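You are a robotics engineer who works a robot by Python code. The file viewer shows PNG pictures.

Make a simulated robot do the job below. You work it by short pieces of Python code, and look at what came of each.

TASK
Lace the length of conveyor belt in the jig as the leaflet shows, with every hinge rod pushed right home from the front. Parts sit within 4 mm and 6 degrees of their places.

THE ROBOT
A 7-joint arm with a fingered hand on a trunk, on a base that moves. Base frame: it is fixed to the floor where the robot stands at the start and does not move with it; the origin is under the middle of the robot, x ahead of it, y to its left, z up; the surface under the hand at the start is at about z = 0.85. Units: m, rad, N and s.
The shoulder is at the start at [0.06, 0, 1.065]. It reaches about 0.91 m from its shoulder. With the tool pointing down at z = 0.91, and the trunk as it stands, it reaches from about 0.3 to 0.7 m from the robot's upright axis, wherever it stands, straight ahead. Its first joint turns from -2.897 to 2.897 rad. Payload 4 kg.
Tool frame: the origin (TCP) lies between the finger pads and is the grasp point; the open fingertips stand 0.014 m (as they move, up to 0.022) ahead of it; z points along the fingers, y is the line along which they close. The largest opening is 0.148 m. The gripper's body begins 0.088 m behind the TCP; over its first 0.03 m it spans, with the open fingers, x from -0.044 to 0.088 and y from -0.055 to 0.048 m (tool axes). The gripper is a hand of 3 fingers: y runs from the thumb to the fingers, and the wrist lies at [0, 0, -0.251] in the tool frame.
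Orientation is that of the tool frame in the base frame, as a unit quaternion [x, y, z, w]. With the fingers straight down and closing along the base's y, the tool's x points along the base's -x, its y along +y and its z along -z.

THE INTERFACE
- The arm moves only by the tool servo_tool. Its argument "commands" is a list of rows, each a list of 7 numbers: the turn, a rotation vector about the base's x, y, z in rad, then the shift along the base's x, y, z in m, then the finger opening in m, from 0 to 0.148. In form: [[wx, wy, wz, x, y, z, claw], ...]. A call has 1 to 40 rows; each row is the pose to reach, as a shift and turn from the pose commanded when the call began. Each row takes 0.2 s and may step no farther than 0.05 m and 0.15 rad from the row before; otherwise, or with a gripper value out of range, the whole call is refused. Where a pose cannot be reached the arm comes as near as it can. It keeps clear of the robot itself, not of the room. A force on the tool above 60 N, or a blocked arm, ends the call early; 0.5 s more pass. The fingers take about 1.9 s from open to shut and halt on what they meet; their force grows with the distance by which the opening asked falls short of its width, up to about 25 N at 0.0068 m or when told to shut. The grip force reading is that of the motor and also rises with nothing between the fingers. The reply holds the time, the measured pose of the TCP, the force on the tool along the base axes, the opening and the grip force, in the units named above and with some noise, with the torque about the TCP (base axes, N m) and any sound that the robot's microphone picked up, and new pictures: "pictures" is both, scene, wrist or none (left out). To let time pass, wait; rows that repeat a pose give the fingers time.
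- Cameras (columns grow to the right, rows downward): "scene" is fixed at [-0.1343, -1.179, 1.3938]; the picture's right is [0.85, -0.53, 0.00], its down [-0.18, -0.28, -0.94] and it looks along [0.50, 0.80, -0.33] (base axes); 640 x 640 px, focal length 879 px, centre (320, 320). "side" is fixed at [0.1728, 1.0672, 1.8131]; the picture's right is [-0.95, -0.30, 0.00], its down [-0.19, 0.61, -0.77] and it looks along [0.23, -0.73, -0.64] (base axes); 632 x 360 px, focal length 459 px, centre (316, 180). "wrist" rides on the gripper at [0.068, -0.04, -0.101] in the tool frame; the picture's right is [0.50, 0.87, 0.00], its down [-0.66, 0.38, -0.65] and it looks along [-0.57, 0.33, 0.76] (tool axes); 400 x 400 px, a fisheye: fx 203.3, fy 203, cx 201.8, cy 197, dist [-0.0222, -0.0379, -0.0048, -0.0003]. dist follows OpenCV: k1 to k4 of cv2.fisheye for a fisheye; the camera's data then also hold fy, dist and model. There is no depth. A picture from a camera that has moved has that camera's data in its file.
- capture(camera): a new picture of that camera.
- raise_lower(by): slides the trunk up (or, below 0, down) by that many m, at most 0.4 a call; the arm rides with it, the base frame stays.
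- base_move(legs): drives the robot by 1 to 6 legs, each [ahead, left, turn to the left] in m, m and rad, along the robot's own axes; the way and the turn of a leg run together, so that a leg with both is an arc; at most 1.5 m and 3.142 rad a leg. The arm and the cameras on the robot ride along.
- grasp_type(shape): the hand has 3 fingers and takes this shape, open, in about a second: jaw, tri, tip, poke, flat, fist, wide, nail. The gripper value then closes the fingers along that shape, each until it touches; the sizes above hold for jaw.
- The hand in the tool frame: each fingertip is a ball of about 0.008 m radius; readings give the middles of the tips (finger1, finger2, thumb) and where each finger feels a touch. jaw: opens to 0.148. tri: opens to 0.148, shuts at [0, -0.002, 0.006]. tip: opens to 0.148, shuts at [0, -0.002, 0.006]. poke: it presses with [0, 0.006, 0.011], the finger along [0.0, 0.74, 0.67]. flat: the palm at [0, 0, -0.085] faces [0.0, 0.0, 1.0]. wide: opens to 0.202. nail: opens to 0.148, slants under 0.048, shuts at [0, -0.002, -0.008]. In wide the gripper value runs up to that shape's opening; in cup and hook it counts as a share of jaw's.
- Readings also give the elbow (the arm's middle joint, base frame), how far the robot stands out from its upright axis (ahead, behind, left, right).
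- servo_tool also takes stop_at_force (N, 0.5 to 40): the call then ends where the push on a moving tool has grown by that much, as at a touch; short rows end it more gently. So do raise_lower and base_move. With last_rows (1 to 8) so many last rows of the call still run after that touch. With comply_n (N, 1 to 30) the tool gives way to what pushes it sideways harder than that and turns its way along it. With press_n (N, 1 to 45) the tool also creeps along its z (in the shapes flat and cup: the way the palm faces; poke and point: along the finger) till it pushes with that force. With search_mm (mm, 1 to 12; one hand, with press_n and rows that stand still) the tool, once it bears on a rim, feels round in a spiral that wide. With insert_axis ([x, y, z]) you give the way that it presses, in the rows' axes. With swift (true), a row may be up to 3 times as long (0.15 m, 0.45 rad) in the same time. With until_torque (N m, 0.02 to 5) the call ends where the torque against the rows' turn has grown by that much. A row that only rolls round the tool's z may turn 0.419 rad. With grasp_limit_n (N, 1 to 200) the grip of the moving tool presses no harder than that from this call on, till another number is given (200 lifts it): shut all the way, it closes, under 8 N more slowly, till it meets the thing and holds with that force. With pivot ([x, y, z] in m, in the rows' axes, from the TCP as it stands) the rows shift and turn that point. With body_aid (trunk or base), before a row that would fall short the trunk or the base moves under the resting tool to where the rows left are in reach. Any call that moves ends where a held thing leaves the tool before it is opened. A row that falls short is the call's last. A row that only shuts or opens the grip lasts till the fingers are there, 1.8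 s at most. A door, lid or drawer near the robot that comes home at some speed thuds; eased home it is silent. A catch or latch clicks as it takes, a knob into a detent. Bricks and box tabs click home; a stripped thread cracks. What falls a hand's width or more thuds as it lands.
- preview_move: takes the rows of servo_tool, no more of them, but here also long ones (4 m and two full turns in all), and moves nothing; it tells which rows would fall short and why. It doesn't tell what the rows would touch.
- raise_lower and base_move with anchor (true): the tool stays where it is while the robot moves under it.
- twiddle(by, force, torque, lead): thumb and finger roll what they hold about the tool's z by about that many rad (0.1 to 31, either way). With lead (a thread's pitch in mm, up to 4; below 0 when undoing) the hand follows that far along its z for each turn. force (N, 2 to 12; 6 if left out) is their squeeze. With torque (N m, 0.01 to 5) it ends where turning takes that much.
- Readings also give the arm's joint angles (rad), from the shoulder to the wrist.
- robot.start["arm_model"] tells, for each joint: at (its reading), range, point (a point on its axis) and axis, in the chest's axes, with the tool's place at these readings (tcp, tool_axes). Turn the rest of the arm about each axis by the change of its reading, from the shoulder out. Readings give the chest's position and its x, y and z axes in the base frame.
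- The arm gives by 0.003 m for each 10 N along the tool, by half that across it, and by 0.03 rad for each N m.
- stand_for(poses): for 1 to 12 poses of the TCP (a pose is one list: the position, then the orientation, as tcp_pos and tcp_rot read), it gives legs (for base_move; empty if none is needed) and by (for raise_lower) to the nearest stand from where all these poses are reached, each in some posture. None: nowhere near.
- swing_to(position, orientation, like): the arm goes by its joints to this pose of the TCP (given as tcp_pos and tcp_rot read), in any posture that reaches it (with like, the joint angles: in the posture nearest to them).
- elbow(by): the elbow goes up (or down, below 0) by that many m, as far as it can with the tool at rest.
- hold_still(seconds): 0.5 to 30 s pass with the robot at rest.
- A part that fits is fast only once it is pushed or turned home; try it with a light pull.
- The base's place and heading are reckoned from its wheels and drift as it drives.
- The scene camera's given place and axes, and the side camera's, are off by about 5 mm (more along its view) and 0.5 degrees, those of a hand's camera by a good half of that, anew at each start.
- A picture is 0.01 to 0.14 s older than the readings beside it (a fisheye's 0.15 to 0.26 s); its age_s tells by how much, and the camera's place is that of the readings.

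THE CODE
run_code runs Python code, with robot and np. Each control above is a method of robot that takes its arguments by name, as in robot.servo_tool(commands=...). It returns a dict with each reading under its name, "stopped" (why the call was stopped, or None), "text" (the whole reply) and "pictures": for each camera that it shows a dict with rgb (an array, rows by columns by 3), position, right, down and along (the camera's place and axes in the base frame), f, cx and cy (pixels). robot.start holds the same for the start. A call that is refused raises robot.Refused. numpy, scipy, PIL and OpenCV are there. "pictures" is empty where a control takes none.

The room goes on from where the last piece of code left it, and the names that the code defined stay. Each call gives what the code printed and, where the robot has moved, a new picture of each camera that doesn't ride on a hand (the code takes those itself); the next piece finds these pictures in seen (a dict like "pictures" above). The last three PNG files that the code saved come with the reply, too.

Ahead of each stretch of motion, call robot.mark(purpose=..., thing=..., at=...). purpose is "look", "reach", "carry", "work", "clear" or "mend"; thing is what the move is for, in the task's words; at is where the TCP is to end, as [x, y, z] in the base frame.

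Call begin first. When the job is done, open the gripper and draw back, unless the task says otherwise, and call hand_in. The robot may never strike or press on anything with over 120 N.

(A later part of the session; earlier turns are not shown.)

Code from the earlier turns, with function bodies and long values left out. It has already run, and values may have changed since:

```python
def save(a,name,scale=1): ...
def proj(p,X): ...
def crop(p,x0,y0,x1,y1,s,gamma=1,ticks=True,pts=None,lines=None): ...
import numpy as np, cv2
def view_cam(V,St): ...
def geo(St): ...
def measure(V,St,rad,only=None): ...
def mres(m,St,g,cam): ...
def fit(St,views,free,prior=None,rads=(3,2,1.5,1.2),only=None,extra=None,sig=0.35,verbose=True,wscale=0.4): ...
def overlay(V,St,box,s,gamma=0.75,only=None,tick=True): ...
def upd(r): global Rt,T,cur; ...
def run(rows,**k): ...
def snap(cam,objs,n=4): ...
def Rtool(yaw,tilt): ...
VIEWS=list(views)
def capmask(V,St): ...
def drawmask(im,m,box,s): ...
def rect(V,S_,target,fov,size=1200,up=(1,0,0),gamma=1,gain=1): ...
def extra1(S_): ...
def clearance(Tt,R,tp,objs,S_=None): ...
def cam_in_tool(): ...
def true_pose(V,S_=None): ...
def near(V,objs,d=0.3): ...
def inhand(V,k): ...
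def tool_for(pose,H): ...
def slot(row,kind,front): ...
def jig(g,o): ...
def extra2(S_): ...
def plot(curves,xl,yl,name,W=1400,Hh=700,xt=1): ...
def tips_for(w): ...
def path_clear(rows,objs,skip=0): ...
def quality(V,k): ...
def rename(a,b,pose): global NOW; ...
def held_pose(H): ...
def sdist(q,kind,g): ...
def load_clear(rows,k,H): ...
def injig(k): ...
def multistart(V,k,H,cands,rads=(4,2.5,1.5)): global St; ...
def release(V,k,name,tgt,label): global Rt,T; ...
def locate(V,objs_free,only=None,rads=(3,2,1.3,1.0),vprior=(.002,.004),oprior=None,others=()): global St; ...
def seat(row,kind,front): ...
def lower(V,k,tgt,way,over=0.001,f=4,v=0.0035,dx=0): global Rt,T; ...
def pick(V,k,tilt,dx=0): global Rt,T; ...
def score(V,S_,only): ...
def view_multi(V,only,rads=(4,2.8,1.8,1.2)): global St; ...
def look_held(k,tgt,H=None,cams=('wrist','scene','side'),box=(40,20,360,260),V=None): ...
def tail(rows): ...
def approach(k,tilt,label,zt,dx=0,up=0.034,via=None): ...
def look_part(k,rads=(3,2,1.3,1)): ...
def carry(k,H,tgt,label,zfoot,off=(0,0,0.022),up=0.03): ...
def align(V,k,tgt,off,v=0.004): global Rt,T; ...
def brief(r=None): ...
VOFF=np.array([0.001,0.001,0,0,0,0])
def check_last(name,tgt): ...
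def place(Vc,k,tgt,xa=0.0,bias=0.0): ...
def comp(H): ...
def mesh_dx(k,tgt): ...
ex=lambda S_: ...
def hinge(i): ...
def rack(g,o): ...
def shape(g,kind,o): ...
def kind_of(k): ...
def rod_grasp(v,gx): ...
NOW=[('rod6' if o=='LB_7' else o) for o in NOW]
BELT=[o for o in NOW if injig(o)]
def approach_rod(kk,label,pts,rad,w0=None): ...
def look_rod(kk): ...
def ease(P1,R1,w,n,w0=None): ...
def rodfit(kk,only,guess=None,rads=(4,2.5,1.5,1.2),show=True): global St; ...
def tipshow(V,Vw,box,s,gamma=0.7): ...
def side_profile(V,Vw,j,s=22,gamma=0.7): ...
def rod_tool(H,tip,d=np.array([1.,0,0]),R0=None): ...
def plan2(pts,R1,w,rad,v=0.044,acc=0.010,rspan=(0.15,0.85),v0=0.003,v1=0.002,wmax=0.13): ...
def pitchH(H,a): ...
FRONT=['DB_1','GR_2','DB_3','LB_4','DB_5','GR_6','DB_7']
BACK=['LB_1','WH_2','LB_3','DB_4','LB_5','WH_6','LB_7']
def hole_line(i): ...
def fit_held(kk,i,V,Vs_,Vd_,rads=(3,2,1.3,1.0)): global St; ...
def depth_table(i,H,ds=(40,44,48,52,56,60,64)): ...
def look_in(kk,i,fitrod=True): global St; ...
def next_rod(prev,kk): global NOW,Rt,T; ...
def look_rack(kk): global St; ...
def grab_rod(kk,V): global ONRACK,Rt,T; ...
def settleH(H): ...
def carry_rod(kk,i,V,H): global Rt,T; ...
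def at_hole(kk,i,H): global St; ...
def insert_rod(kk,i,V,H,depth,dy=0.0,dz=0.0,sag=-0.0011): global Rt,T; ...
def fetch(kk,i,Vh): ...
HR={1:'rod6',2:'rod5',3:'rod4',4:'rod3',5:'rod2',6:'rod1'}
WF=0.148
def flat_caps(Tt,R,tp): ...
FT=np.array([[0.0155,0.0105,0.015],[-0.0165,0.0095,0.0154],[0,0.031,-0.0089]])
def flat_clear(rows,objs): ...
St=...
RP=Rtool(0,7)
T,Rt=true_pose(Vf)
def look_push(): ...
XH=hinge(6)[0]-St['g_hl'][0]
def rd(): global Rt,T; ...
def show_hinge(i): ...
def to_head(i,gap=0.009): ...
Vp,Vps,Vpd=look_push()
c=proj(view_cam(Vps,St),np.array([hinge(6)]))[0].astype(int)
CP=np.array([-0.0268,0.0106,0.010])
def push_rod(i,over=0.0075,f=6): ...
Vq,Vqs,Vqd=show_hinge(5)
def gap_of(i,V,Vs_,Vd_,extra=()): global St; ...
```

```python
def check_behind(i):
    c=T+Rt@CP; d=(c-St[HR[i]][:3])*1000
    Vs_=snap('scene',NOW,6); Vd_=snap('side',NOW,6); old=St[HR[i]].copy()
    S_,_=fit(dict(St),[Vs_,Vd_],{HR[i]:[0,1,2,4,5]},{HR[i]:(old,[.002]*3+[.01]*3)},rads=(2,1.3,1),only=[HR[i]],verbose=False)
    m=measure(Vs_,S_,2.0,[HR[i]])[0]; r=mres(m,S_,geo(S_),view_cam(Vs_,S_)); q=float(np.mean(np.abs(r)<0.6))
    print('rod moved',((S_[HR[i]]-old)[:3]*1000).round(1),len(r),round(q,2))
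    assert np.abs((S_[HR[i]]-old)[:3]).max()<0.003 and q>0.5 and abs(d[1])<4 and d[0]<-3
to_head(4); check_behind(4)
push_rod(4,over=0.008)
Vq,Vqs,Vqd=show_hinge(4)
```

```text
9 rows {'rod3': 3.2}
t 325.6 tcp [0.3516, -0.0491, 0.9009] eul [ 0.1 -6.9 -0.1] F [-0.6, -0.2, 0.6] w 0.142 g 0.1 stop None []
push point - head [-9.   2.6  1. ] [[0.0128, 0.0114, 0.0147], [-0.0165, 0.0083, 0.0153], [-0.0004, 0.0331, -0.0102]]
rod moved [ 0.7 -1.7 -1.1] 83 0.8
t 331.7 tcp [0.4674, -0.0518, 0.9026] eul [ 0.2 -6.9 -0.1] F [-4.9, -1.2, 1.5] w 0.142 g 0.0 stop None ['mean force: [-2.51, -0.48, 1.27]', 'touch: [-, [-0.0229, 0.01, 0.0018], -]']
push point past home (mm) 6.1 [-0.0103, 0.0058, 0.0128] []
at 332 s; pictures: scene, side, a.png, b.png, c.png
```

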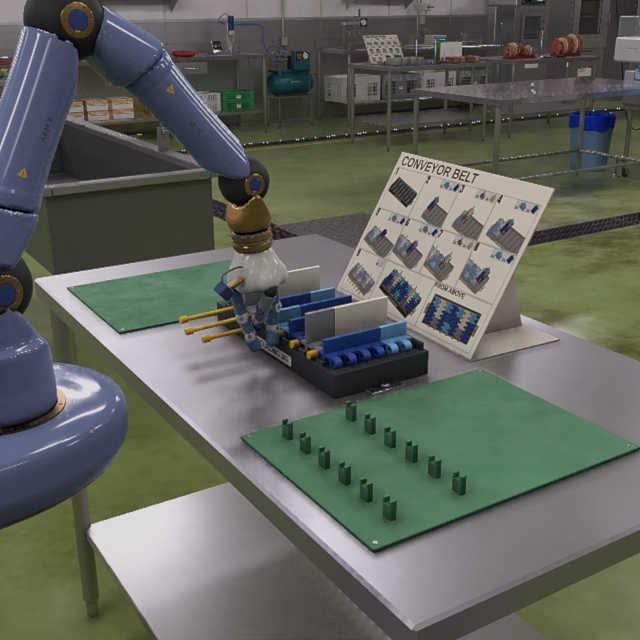

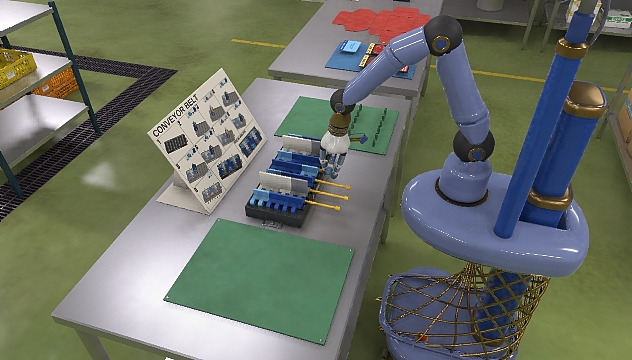

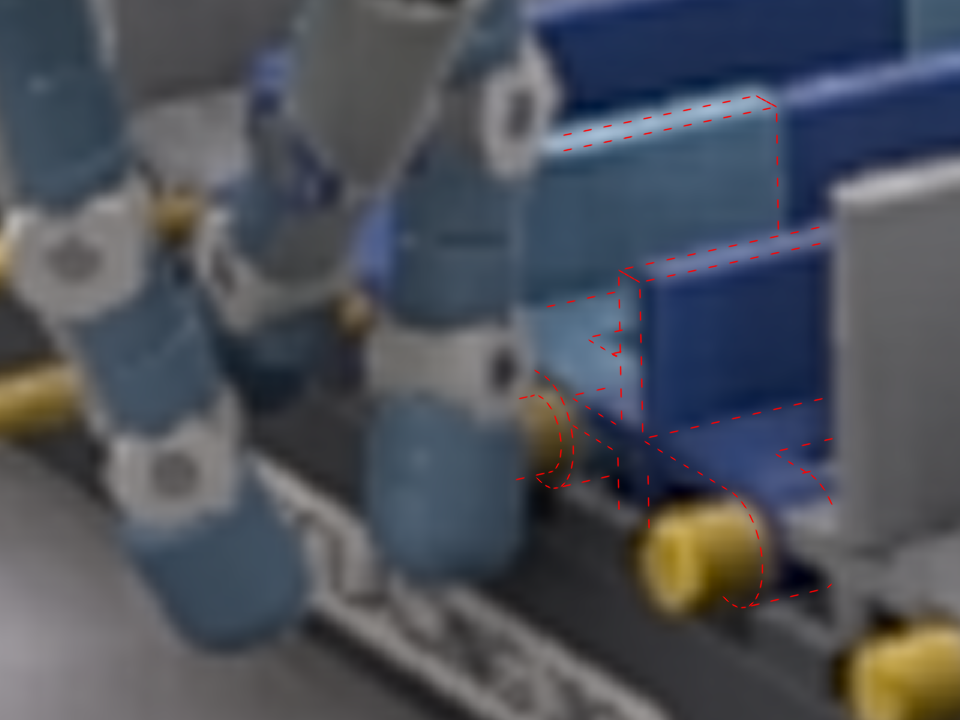

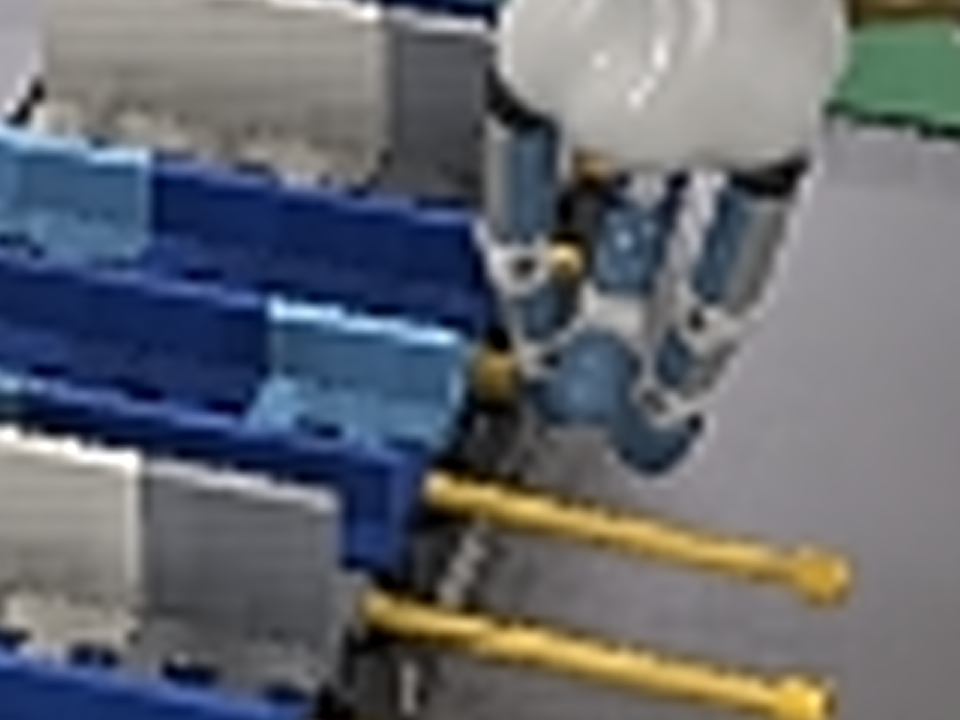

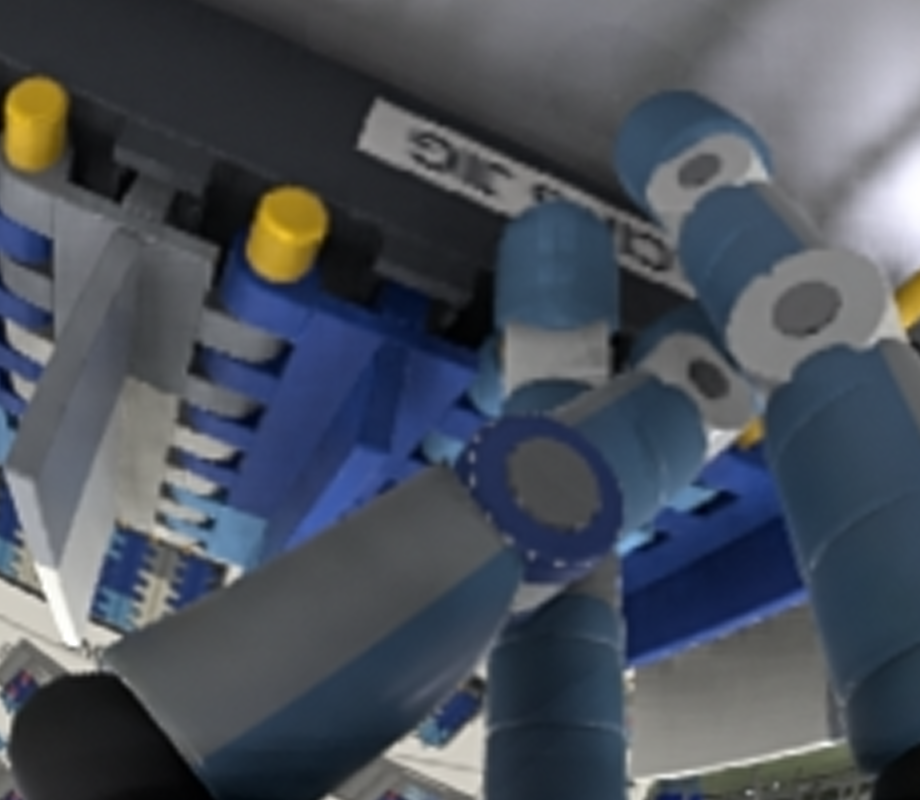

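```python
close={6:None,5:Vq}
to_head(3); check_behind(3)
push_rod(3,over=0.008)
Vq,Vqs,Vqd=show_hinge(3); close[4]=Vq
```

```text
9 rows {'rod4': 3.2}
t 334.2 tcp [0.3551, 0.0009, 0.8996] eul [ 0.  -7.  -0.2] F [-0.5, -0.3, -0.1] w 0.142 g 0.1 stop None []
push point - head [-5.7  0.3  0.4] [[0.0128, 0.0114, 0.0147], [-0.0158, 0.0074, 0.0133], [-0.0004, 0.0331, -0.0102]]
rod moved [ 0.2 -0.4 -0.1] 78 0.76
t 340.0 tcp [0.4697, 0.0011, 0.9011] eul [ 0.  -7.  -0.2] F [0.1, 0.1, -0.5] w 0.142 g 0.1 stop None ['mean force: [-0.34, 0.12, -0.45]']
push point past home (mm) 8.4 [-0.0102, 0.0049, 0.0141] []
at 340 s; pictures: scene, side, a.png, b.png, c.png
```

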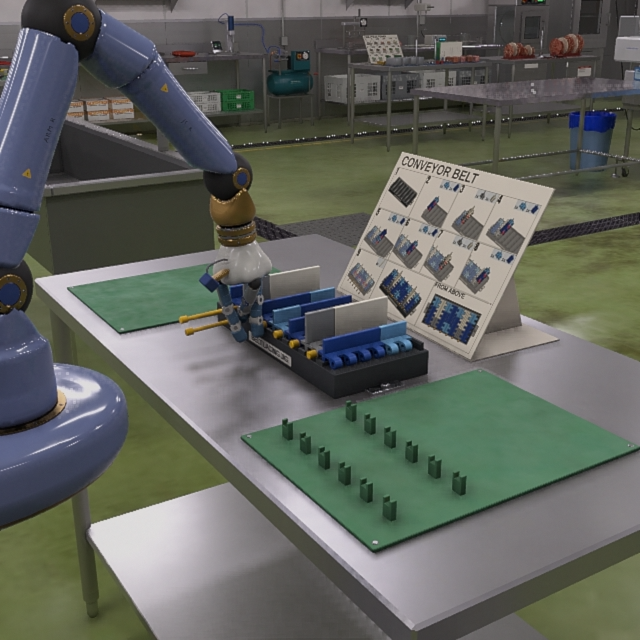

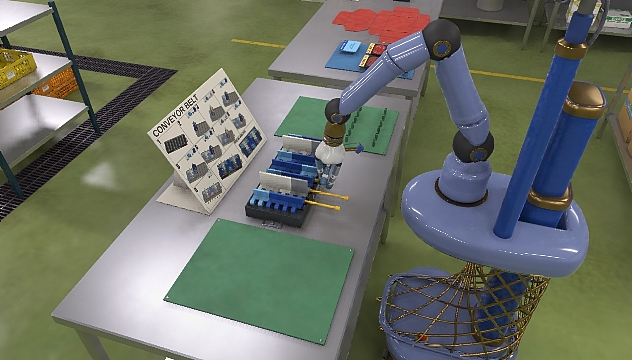

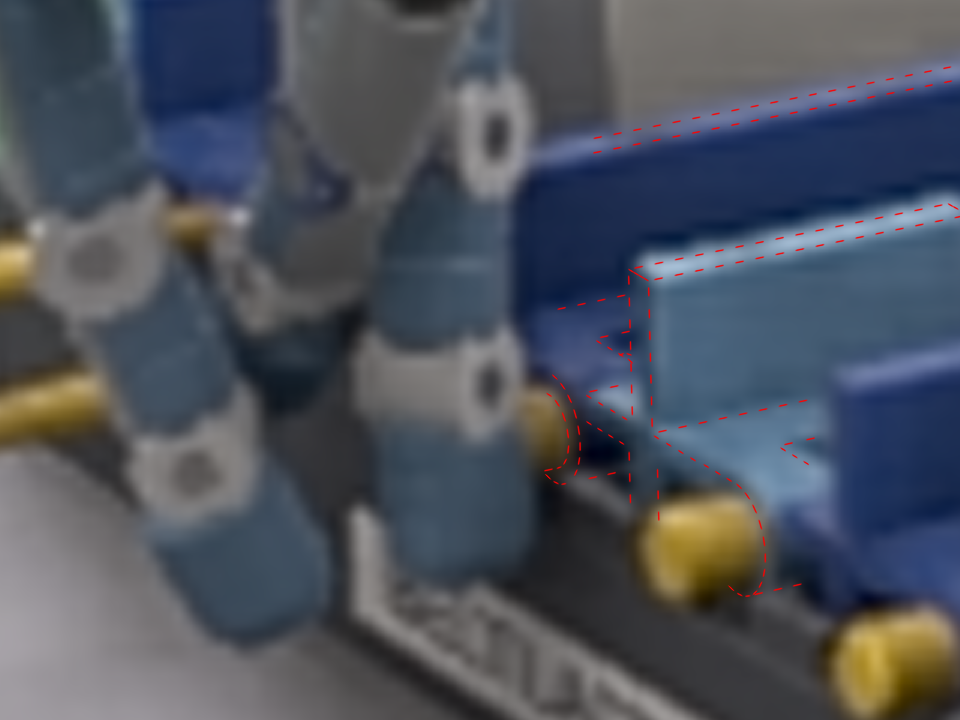

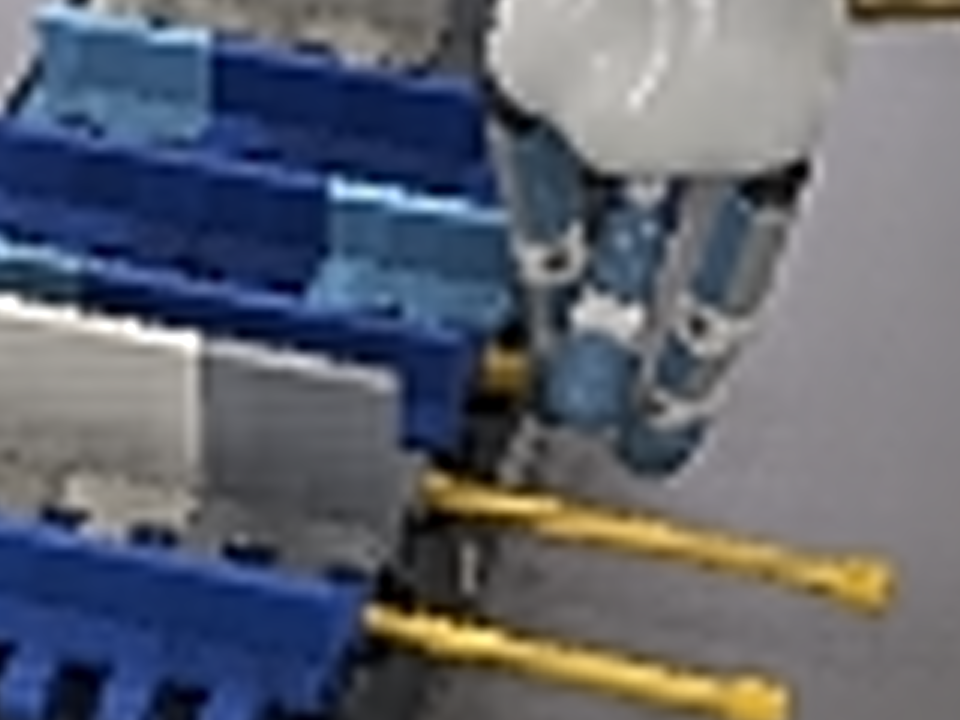

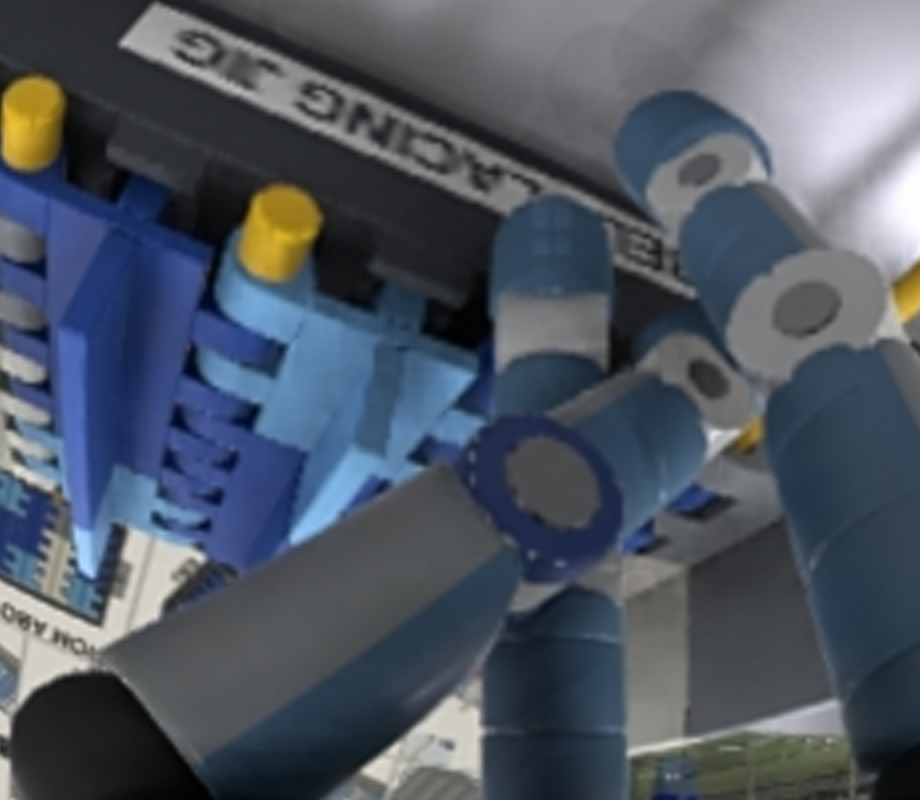

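```python
from scipy.ndimage import map_coordinates
def rim_profile(V,i,xs=np.arange(-0.022,0.010,0.0005)):
    """yellowness along the rod's axis as the camera sees it"""
    cam=view_cam(V,St); im=np.asarray(V['img'],float); yel=(im[...,0]+im[...,1])/2-im[...,2]
    out=[]
    for x in xs:
        X=np.array([hinge(i)+[x,0,dz-0.0005] for dz in(-0.002,-0.001,0,0.001,0.002)]); q=proj(cam,X)
        out.append(map_coordinates(yel,[q[:,1],q[:,0]],order=1).mean())
    out=np.array(out); j=np.argmax(out); lo=np.median(out[-6:]); half=(out[j]+lo)/2
    k1=j+np.argmax(out[j:]<half); r=np.interp(half,[out[k1],out[k1-1]],[xs[k1],xs[k1-1]])
    k0=j-np.argmax(out[j::-1]<half); l=np.interp(half,[out[k0],out[k0+1]],[xs[k0],xs[k0+1]])
    return round(l*1000,1),round(r*1000,1),int(out[j]),int(lo)
sv=[v_ for v_ in VIEWS if v_['cam']=='scene' and v_['t']>312]
for v_ in sv: print(v_['t'],[ (i_,rim_profile(v_,i_)) for i_ in(6,5,4,3)])
print(cur['text'])
c=proj(view_cam(Vqs,St),np.array([hinge(3)]))[0].astype(int)
save(crop(Vqs['p'],c[0]-15,c[1]-15,c[0]+35,c[1]+25,19,0.7),'a.png')
```

```text
Traceback (most recent call last):
  File "code127", line 13, in <module>
    sv=[v_ for v_ in VIEWS if v_['cam']=='scene' and v_['t']>312]
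                                                     ~~^^^^^
KeyError: 't'
at 340 s; pictures: none, as the robot has not moved
```

```python
sv=[v_ for v_ in VIEWS if v_['cam']=='scene' and v_.get('t',0)>312]
for v_ in sv: print(v_['t'],[ (i_,tuple(float(a) for a in rim_profile(v_,i_))) for i_ in(6,5,4,3)])
print(cur['text'])
c=proj(view_cam(Vqs,St),np.array([hinge(3)]))[0].astype(int)
save(crop(Vqs['p'],c[0]-15,c[1]-15,c[0]+35,c[1]+25,19,0.7),'a.png')
```

```text
312.9 [(6, (-5.3, 4.7, 50.0, -16.0)), (5, (-7.6, 1.5, 24.0, -18.0)), (4, (-9.9, 1.6, 57.0, -21.0)), (3, (-20.0, -9.5, 88.0, -15.0))]
315.0 [(6, (-3.5, 5.7, 46.0, -12.0)), (5, (-20.3, 2.1, -1.0, -17.0)), (4, (-4.8, 3.2, 36.0, -33.0)), (3, (-20.0, -3.5, 87.0, -18.0))]
317.2 [(6, (-13.4, 4.7, 99.0, -21.0)), (5, (-22.0, -0.7, 83.0, -13.0)), (4, (-22.0, 2.4, 82.0, -39.0)), (3, (-18.5, 0.9, 94.0, -40.0))]
323.3 [(6, (-13.3, 4.8, 90.0, -18.0)), (5, (-2.6, 4.5, 40.0, -6.0)), (4, (-3.9, 3.3, 44.0, -16.0)), (3, (-6.9, 2.3, 36.0, -25.0))]
325.6 [(6, (-13.4, 4.8, 94.0, -22.0)), (5, (-13.1, 2.4, 101.0, -8.0)), (4, (-22.0, 2.3, 87.0, -38.0)), (3, (-18.5, 0.7, 94.0, -38.0))]
331.7 [(6, (-13.4, 4.6, 98.0, -19.0)), (5, (-12.9, 2.3, 101.0, -6.0)), (4, (-2.4, 5.3, 34.0, -21.0)), (3, (-3.6, 3.1, 15.0, -12.0))]
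334.2 [(6, (-13.4, 4.7, 100.0, -21.0)), (5, (-13.0, 2.4, 102.0, -7.0)), (4, (-13.9, 3.9, 91.0, -31.0)), (3, (-16.5, 1.1, 93.0, -34.0))]
340.0 [(6, (-13.4, 4.6, 101.0, -20.0)), (5, (-13.1, 2.1, 107.0, -8.0)), (4, (-13.8, 3.8, 93.0, -33.0)), (3, (-4.1, 3.4, 38.0, -21.0))]
time_s: 340.0
tcp_pos: [0.4697, 0.0011, 0.9011]
tcp_rot: [0.002, 0.998, 0.0, 0.061]
contact_force: [0.1, 0.1, -0.5]
mean force: [-0.34, 0.12, -0.45]
ft_torque: [0.04, 0.03, -0.02]
gripper_width: 0.142
grasp_force: 0.1
shape: flat
fingertips: [[0.0128, 0.0114, 0.0147], [-0.0102, 0.0049, 0.0141], [-0.0004, 0.0331, -0.0102]]
joint angles: [-0.326, 0.34, -0.141, 2.087, 0.038, 0.595, -1.396]
elbow: [0.1995, -0.0381, 1.3704]
joints allow a turn about the tool's z of: [5.236, -2.618]
trunk travel left (down, up): [-0.5, 0.09]
robot x, y, heading: [0.0021, -0.0795, 0.008]
stands out: [0.507, 0.285, 0.323, 0.299]
chest position: [0.0002, -0.0812, 1.0648]
chest axes: [[1.0, 0.0064, 0.0], [-0.0064, 1.0, -0.0001], [0.0, 0.0001, 1.0]]
at 340 s; pictures: a.png
```

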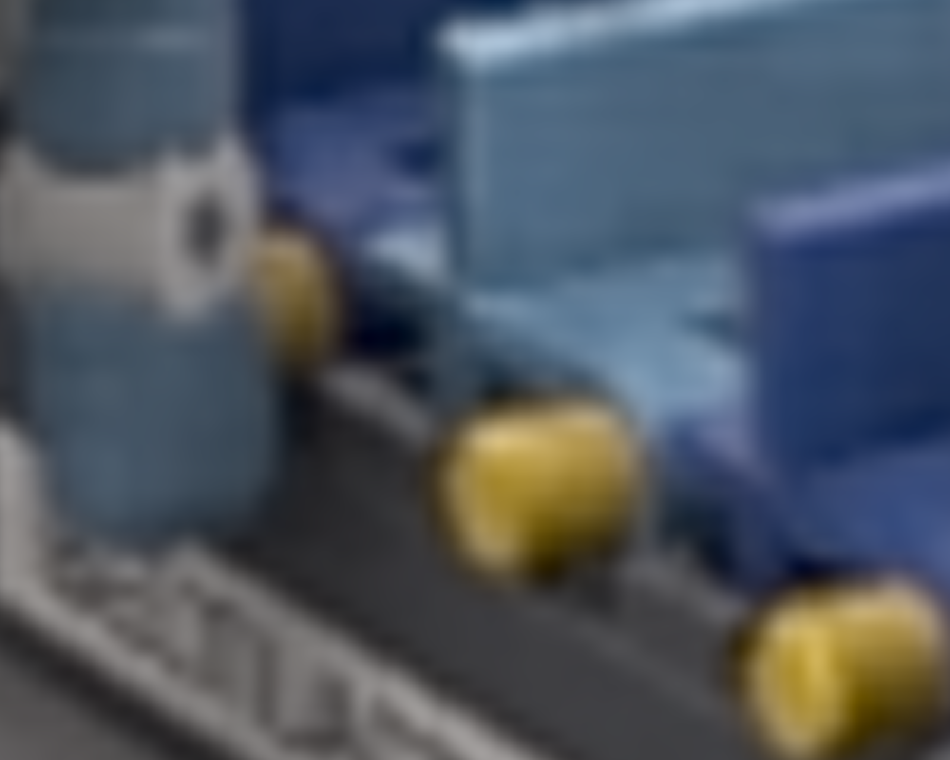

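```python
rd(); x_before=T[0]
robot.mark(purpose='work',thing='hinge rod',at=(T+[0.004,0,0]).tolist())
run([[0,0,0,d_/1000,0,0,WF] for d_ in(1.5,3,4,4,4)],stop_at_force=6); rd()
print('moved',round((T[0]-x_before)*1000,1),cur['fingertips'])
Vq,Vqs,Vqd=show_hinge(3); print(rim_profile(Vqs,3))
```

```text
t 341.5 tcp [0.4719, -0.002, 0.9022] eul [ 0.  -6.9 -0.2] F [-5.3, -0.1, 3.0] w 0.142 g 0.1 stop None ['mean force: [-2.42, -0.69, 0.37]', 'touch: [-, [-0.0184, 0.0087, 0.0047], -]']
moved 2.2 [[0.0128, 0.0114, 0.0147], [-0.0091, 0.0045, 0.0145], [-0.0004, 0.0331, -0.0102]]
(np.float64(-1.2), np.float64(5.2), 23, -17)
at 342 s; pictures: scene, side, a.png, b.png, c.png
```

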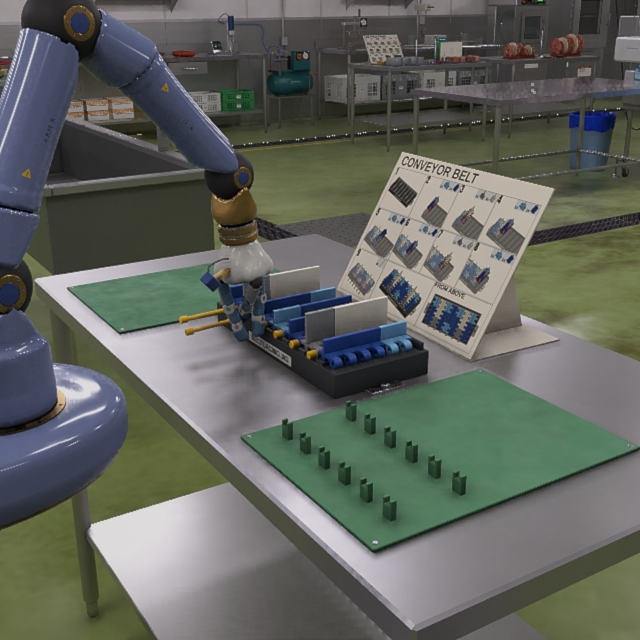

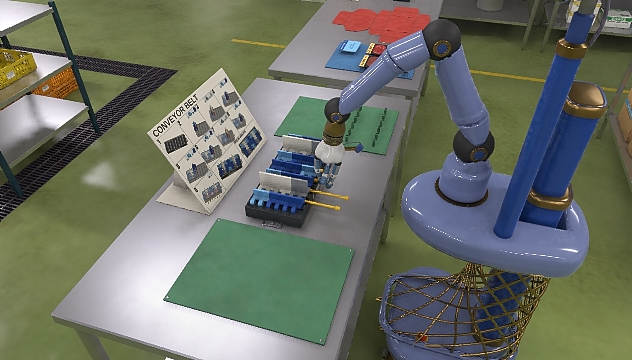

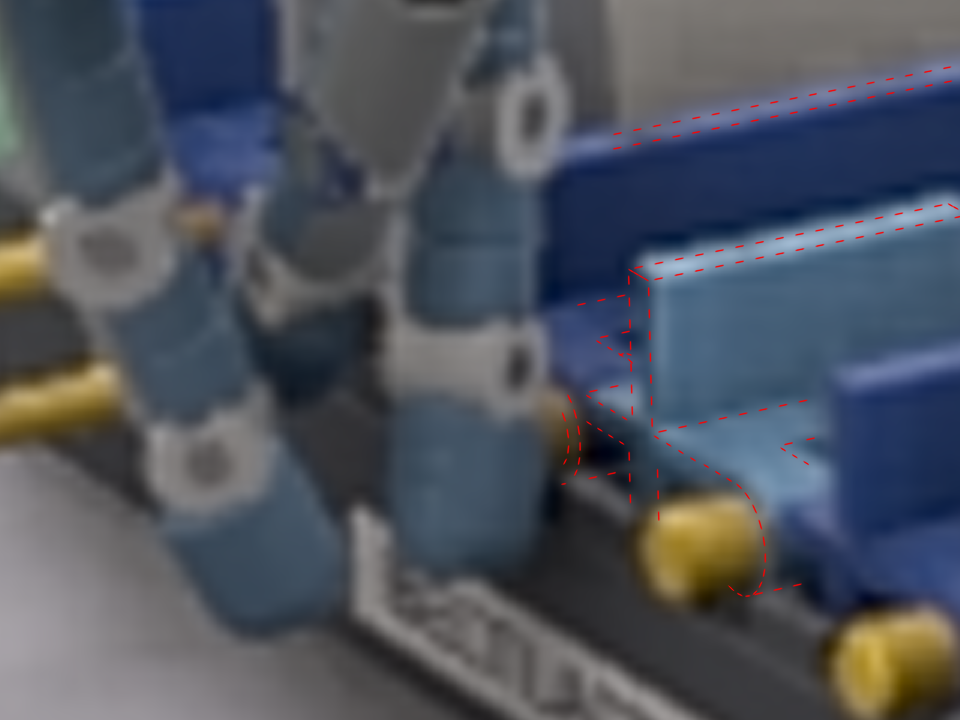

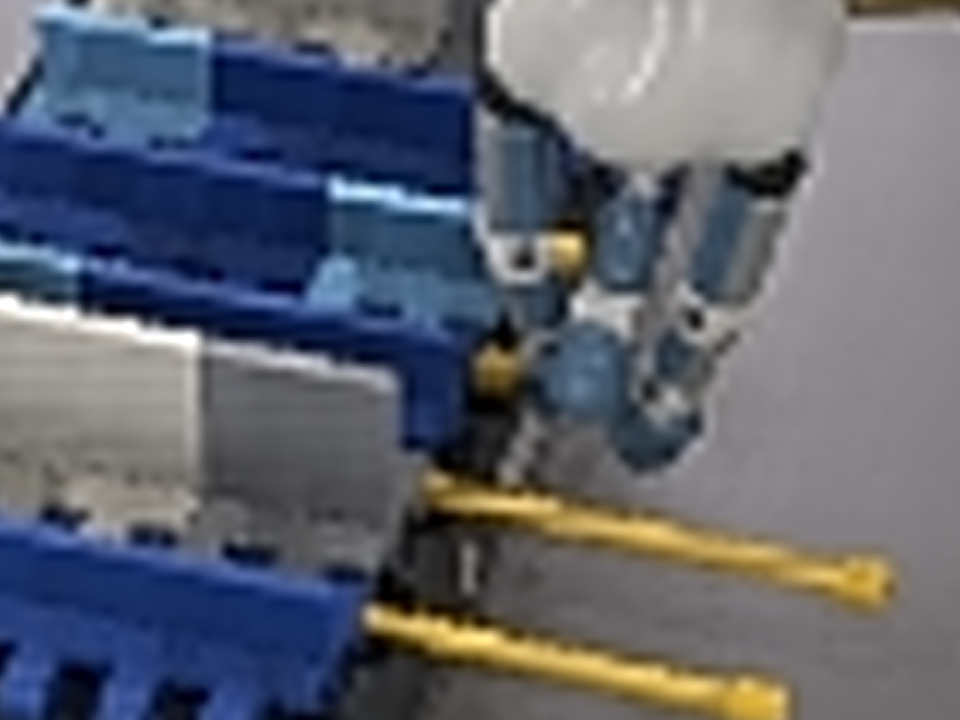

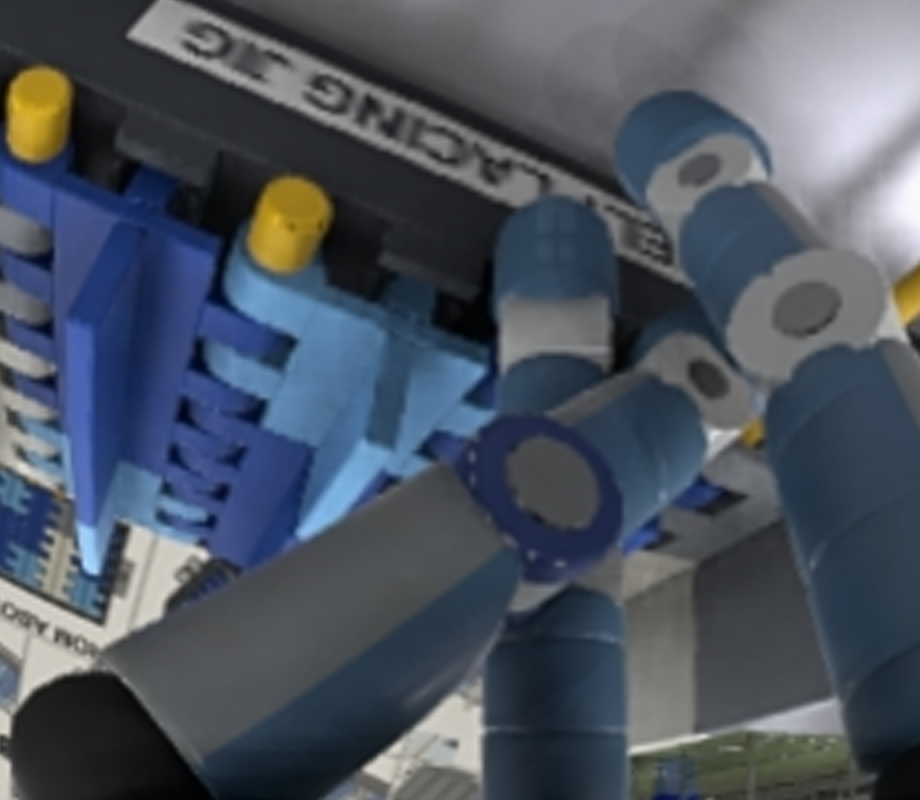

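```python
cs=view_cam(Vqs,St); cd=view_cam(Vqd,St)
c1=proj(cs,np.array([hinge(3)]))[0].astype(int); c2=proj(cd,np.array([hinge(3)]))[0].astype(int)
us=np.array([c1[0]-45+533/12,c1[1]-35+117/12])-0.5; ud=np.array([c2[0]-40+523/12,c2[1]-30+258/12])-0.5
from scipy.optimize import least_squares
axj=Rt@np.array([-0.5,-0.866,0])
def f_(p): return np.r_[proj(cs,np.array([p[:3]+axj*p[3]]))[0]-us,proj(cd,np.array([p[:3]-axj*p[3]]))[0]-ud,(p[3]-0.0095)*1000]
sol=least_squares(f_,np.r_[T+Rt@[-0.034,0.02,-0.043],0.0095],x_scale=0.001); J1=sol.x[:3]
print(sol.fun.round(2),'j1 world',J1.round(4),'tool',((J1-T)@Rt*1000).round(1),'rel hinge',((J1-hinge(3))*1000).round(1))
for dy in(0,-0.0015): print(dy,clearance(np.r_[0.4705,hinge(2)[1]-0.0106-0.0006+dy,0.9015],RP,FT,BELT+['jig']))
```

```text
[ 0.35 -0.27  0.59  0.6  -0.34] j1 world [0.4928 0.0142 0.9438] tool [-25.7  16.2 -38.8] rel hinge [-8.5  3.  47.5]
0 {'DB_3': 3.8, 'GR_2': -2.9, 'jig': -7.5}
-0.0015 {'DB_3': 2.6, 'GR_2': -2.9, 'jig': -7.5}
at 342 s; pictures: none, as the robot has not moved
```

```python
close[4]=Vq
to_head(2); check_behind(2)
push_rod(2,over=0.0095)
Vq,Vqs,Vqd=show_hinge(2); close[3]=Vq; print(rim_profile(Vqs,2))
```

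```text
10 rows {'rod5': 3.2}
t 344.1 tcp [0.3443, 0.053, 0.8973] eul [-0.  -7.1  0.3] F [-0.1, 0.0, 0.3] w 0.142 g 0.0 stop None []
push point - head [-9.1  3.4 -0.7] [[0.0128, 0.0114, 0.0147], [-0.0151, 0.0079, 0.0158], [-0.0004, 0.0331, -0.0102]]
rod moved [ 0.8 -1.2 -0.6] 86 0.78
t 351.2 tcp [0.4661, 0.0511, 0.9038] eul [-0.1 -7.2  0.4] F [-7.9, -0.6, 0.2] w 0.142 g 0.1 stop stopped in row 30: the force on the tool changed by as much as was asked; the commanded po ['mean force: [-4.59, 0.59, 1.17]', 'touch: [-, [-0.0246, 0.0088, 0.0031], -]']
push point past home (mm) 4.7 [-0.012, 0.0065, 0.0145] ["stopped in row 30: the force on the tool changed by as much as was asked; the commanded pose now lies on the row's line, as far along as the tool got"]
(np.float64(-3.5), np.float64(5.4), 45, -14)
at 351 s; pictures: scene, side, a.png, b.png, c.png
```

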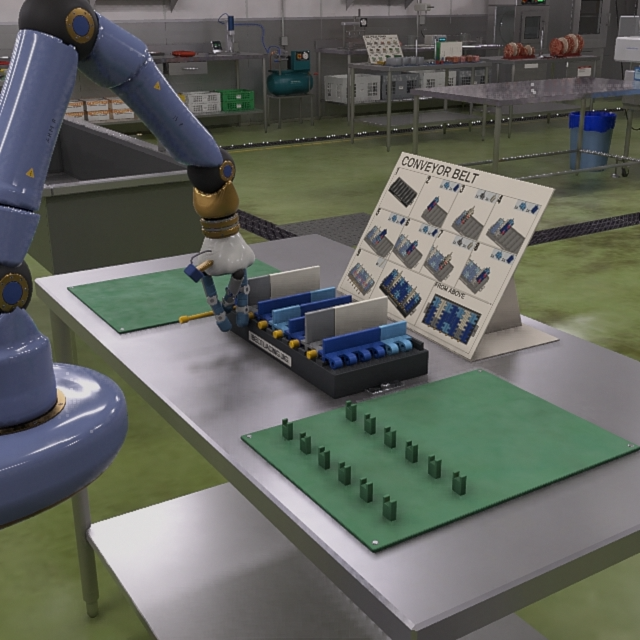

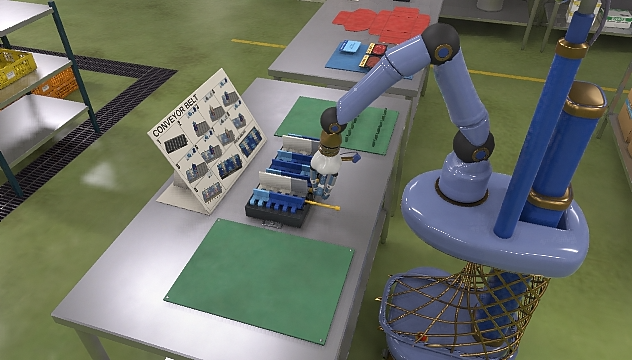

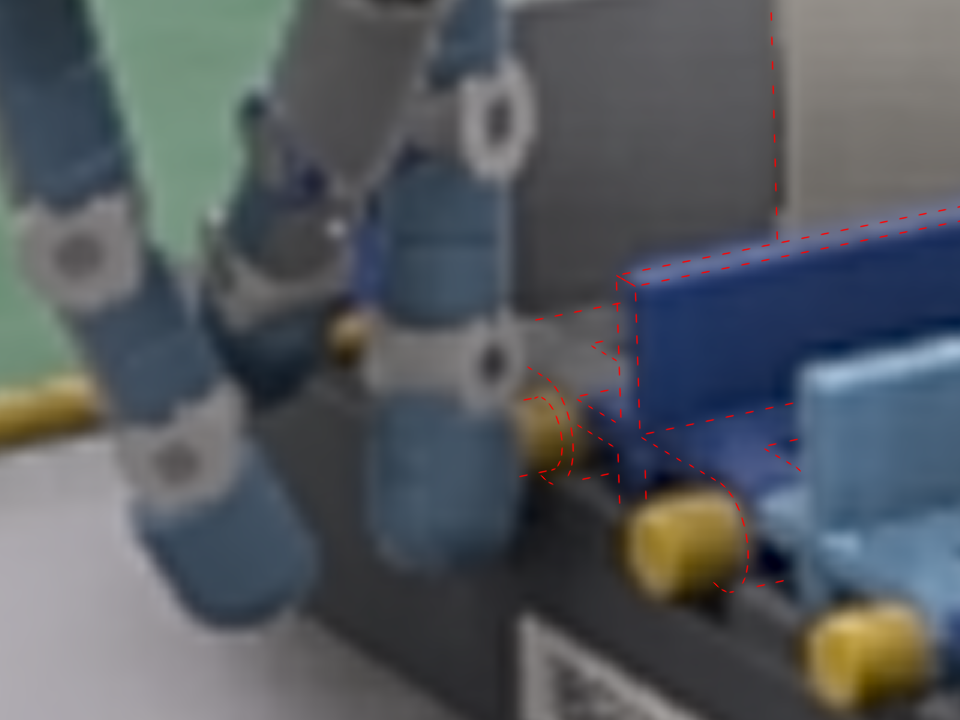

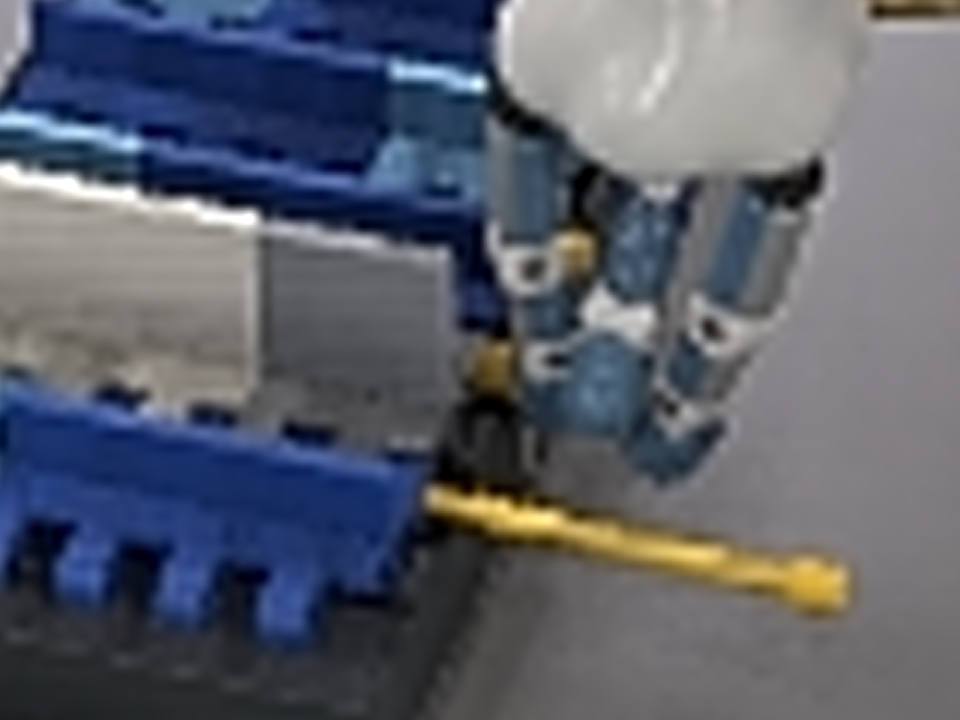

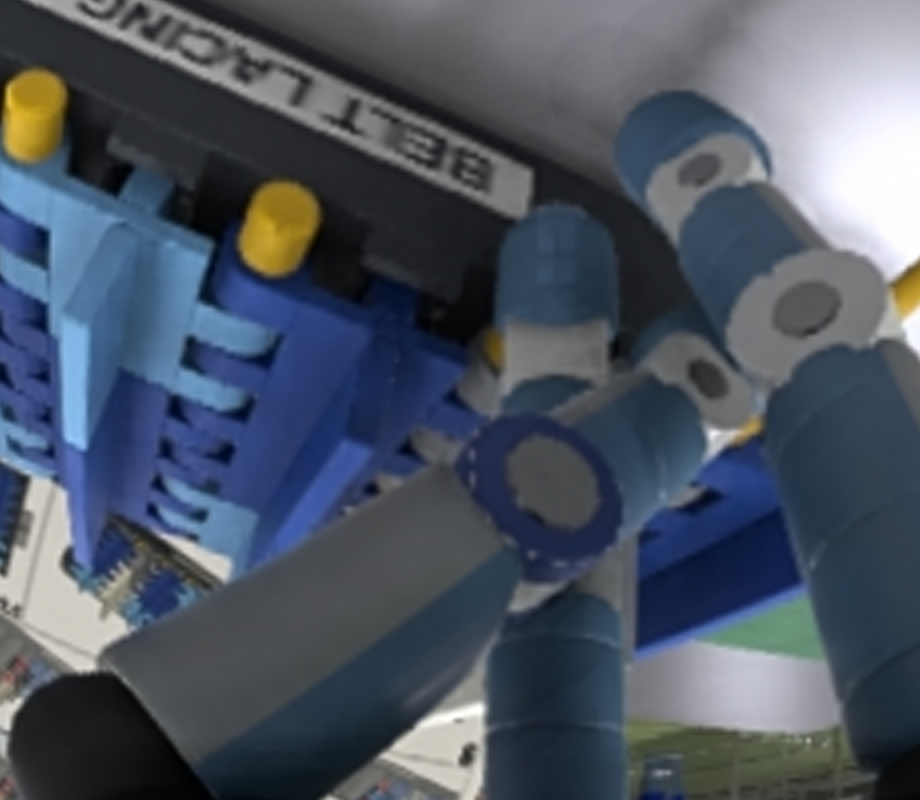

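```python
to_head(1); check_behind(1)
push_rod(1,over=0.009)
Vq,Vqs,Vqd=show_hinge(1); close[2]=Vq; print(rim_profile(Vqs,1))
```

```text
9 rows {'rod6': 3.3}
t 353.7 tcp [0.362, 0.1024, 0.9003] eul [ 0.1 -7.   0.3] F [-0.1, -0.2, 0.7] w 0.142 g 0.0 stop None []
push point - head [-4.8  1.1  0.2] [[0.0128, 0.0114, 0.0147], [-0.0141, 0.0073, 0.015], [-0.0004, 0.0331, -0.0102]]
rod moved [ 0.4 -0.1  0.3] 79 0.58
t 359.4 tcp [0.4668, 0.1003, 0.9009] eul [ 0.1 -7.   0.3] F [-5.8, 0.8, 1.7] w 0.142 g 0.0 stop None ['mean force: [-4.55, 0.63, 0.92]', 'touch: [-, [-0.0231, 0.0106, 0.0006], -]']
push point past home (mm) 5.4 [-0.01, 0.0078, 0.0146] []
(np.float64(-3.9), np.float64(4.1), 41, -4)
at 359 s; pictures: scene, side, a.png, b.png, c.png
```

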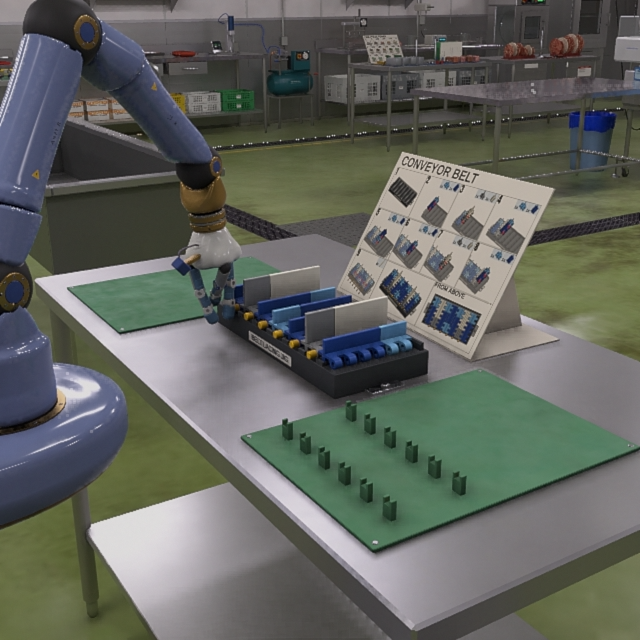

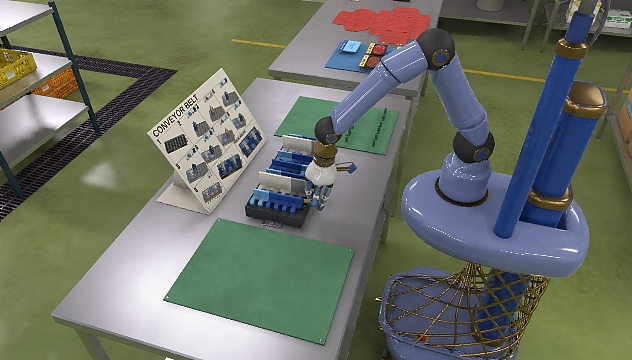

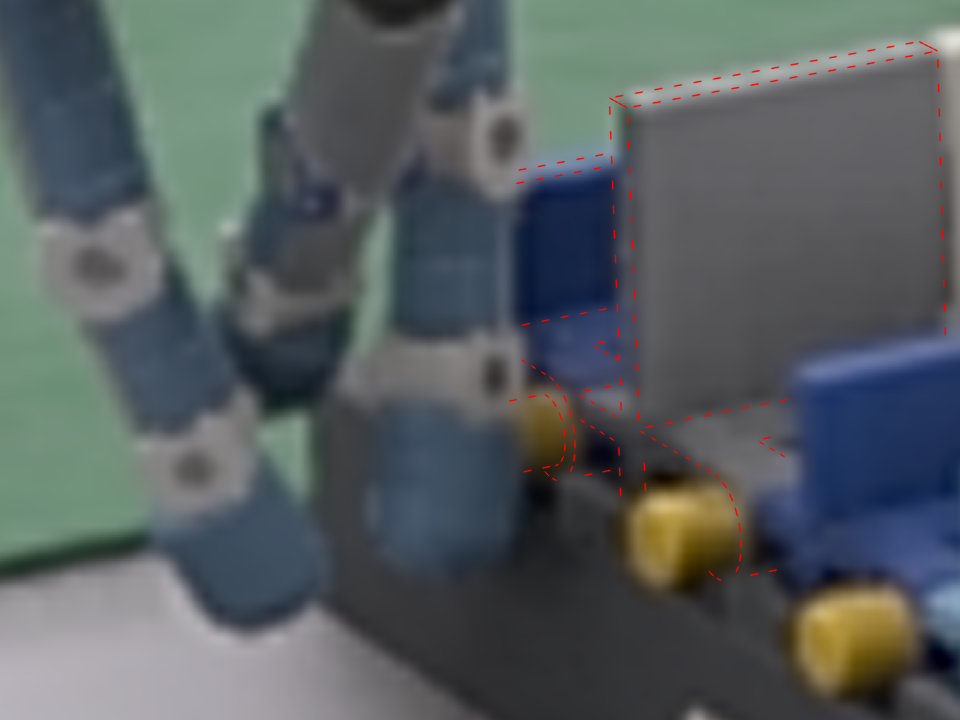

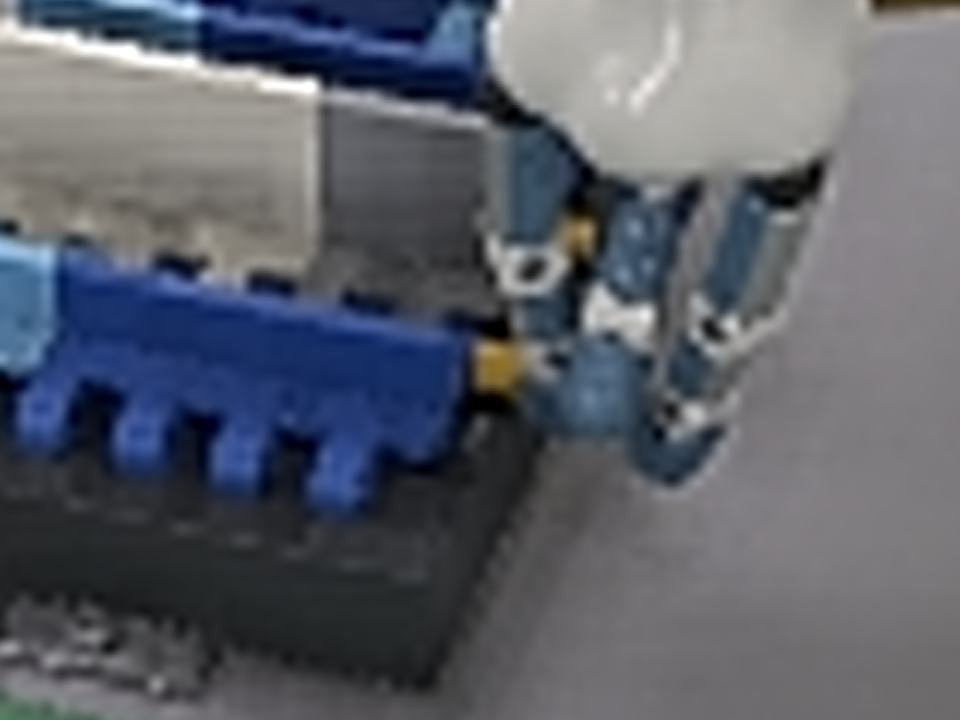

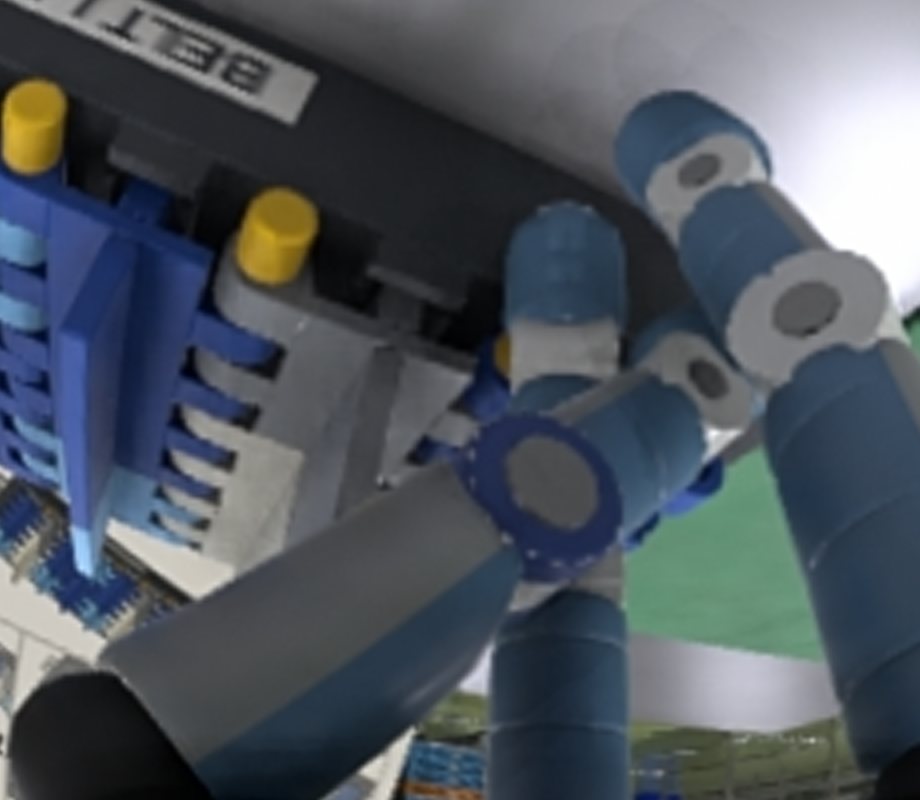

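```python
rd(); Pe=np.array([0.385,0.135,1.02])
rows=plan2([T+[-0.045,0,0.004],Pe],Rtool(0,2),WF,rad=[0.03],v=0.04,acc=0.009); rows+=[rows[-1]]
pv=robot.preview_move(commands=[[float(x) for x in r] for r in rows])['text']; assert pv.startswith('every row'),pv
robot.mark(purpose='clear',thing='laced belt',at=Pe.tolist())
run(rows)
Ve=snap('wrist',NOW,6); Ves=snap('scene',NOW,10); Ved=snap('side',NOW,10)
for i_ in range(1,7): print(i_,tuple(float(a) for a in rim_profile(Ves,i_)))
def img(V): return dict(V['p'],rgb=np.clip(V['img'],0,255).astype(np.uint8))
save(crop(img(Ves),205,255,440,405,4,0.75),'a.png')
save(crop(img(Ved),235,125,350,235,8,0.75),'b.png')
save(crop(img(Ves),330,145,560,365,4.4,0.9),'c.png')
```

```text
t 361.6 tcp [0.3878, 0.1342, 1.0204] eul [-0.1 -2.2 -0.3] F [0.3, -0.1, 0.3] w 0.142 g 0.1 stop None []
1 (-12.7, 2.5, 96.0, -3.0)
2 (-13.3, 3.8, 95.0, -24.0)
3 (-14.0, 3.5, 99.0, -29.0)
4 (-14.4, 3.4, 101.0, -41.0)
5 (-13.2, 2.1, 109.0, -7.0)
6 (-13.4, 4.6, 100.0, -21.0)
at 362 s; pictures: scene, side, a.png, b.png, c.png
```

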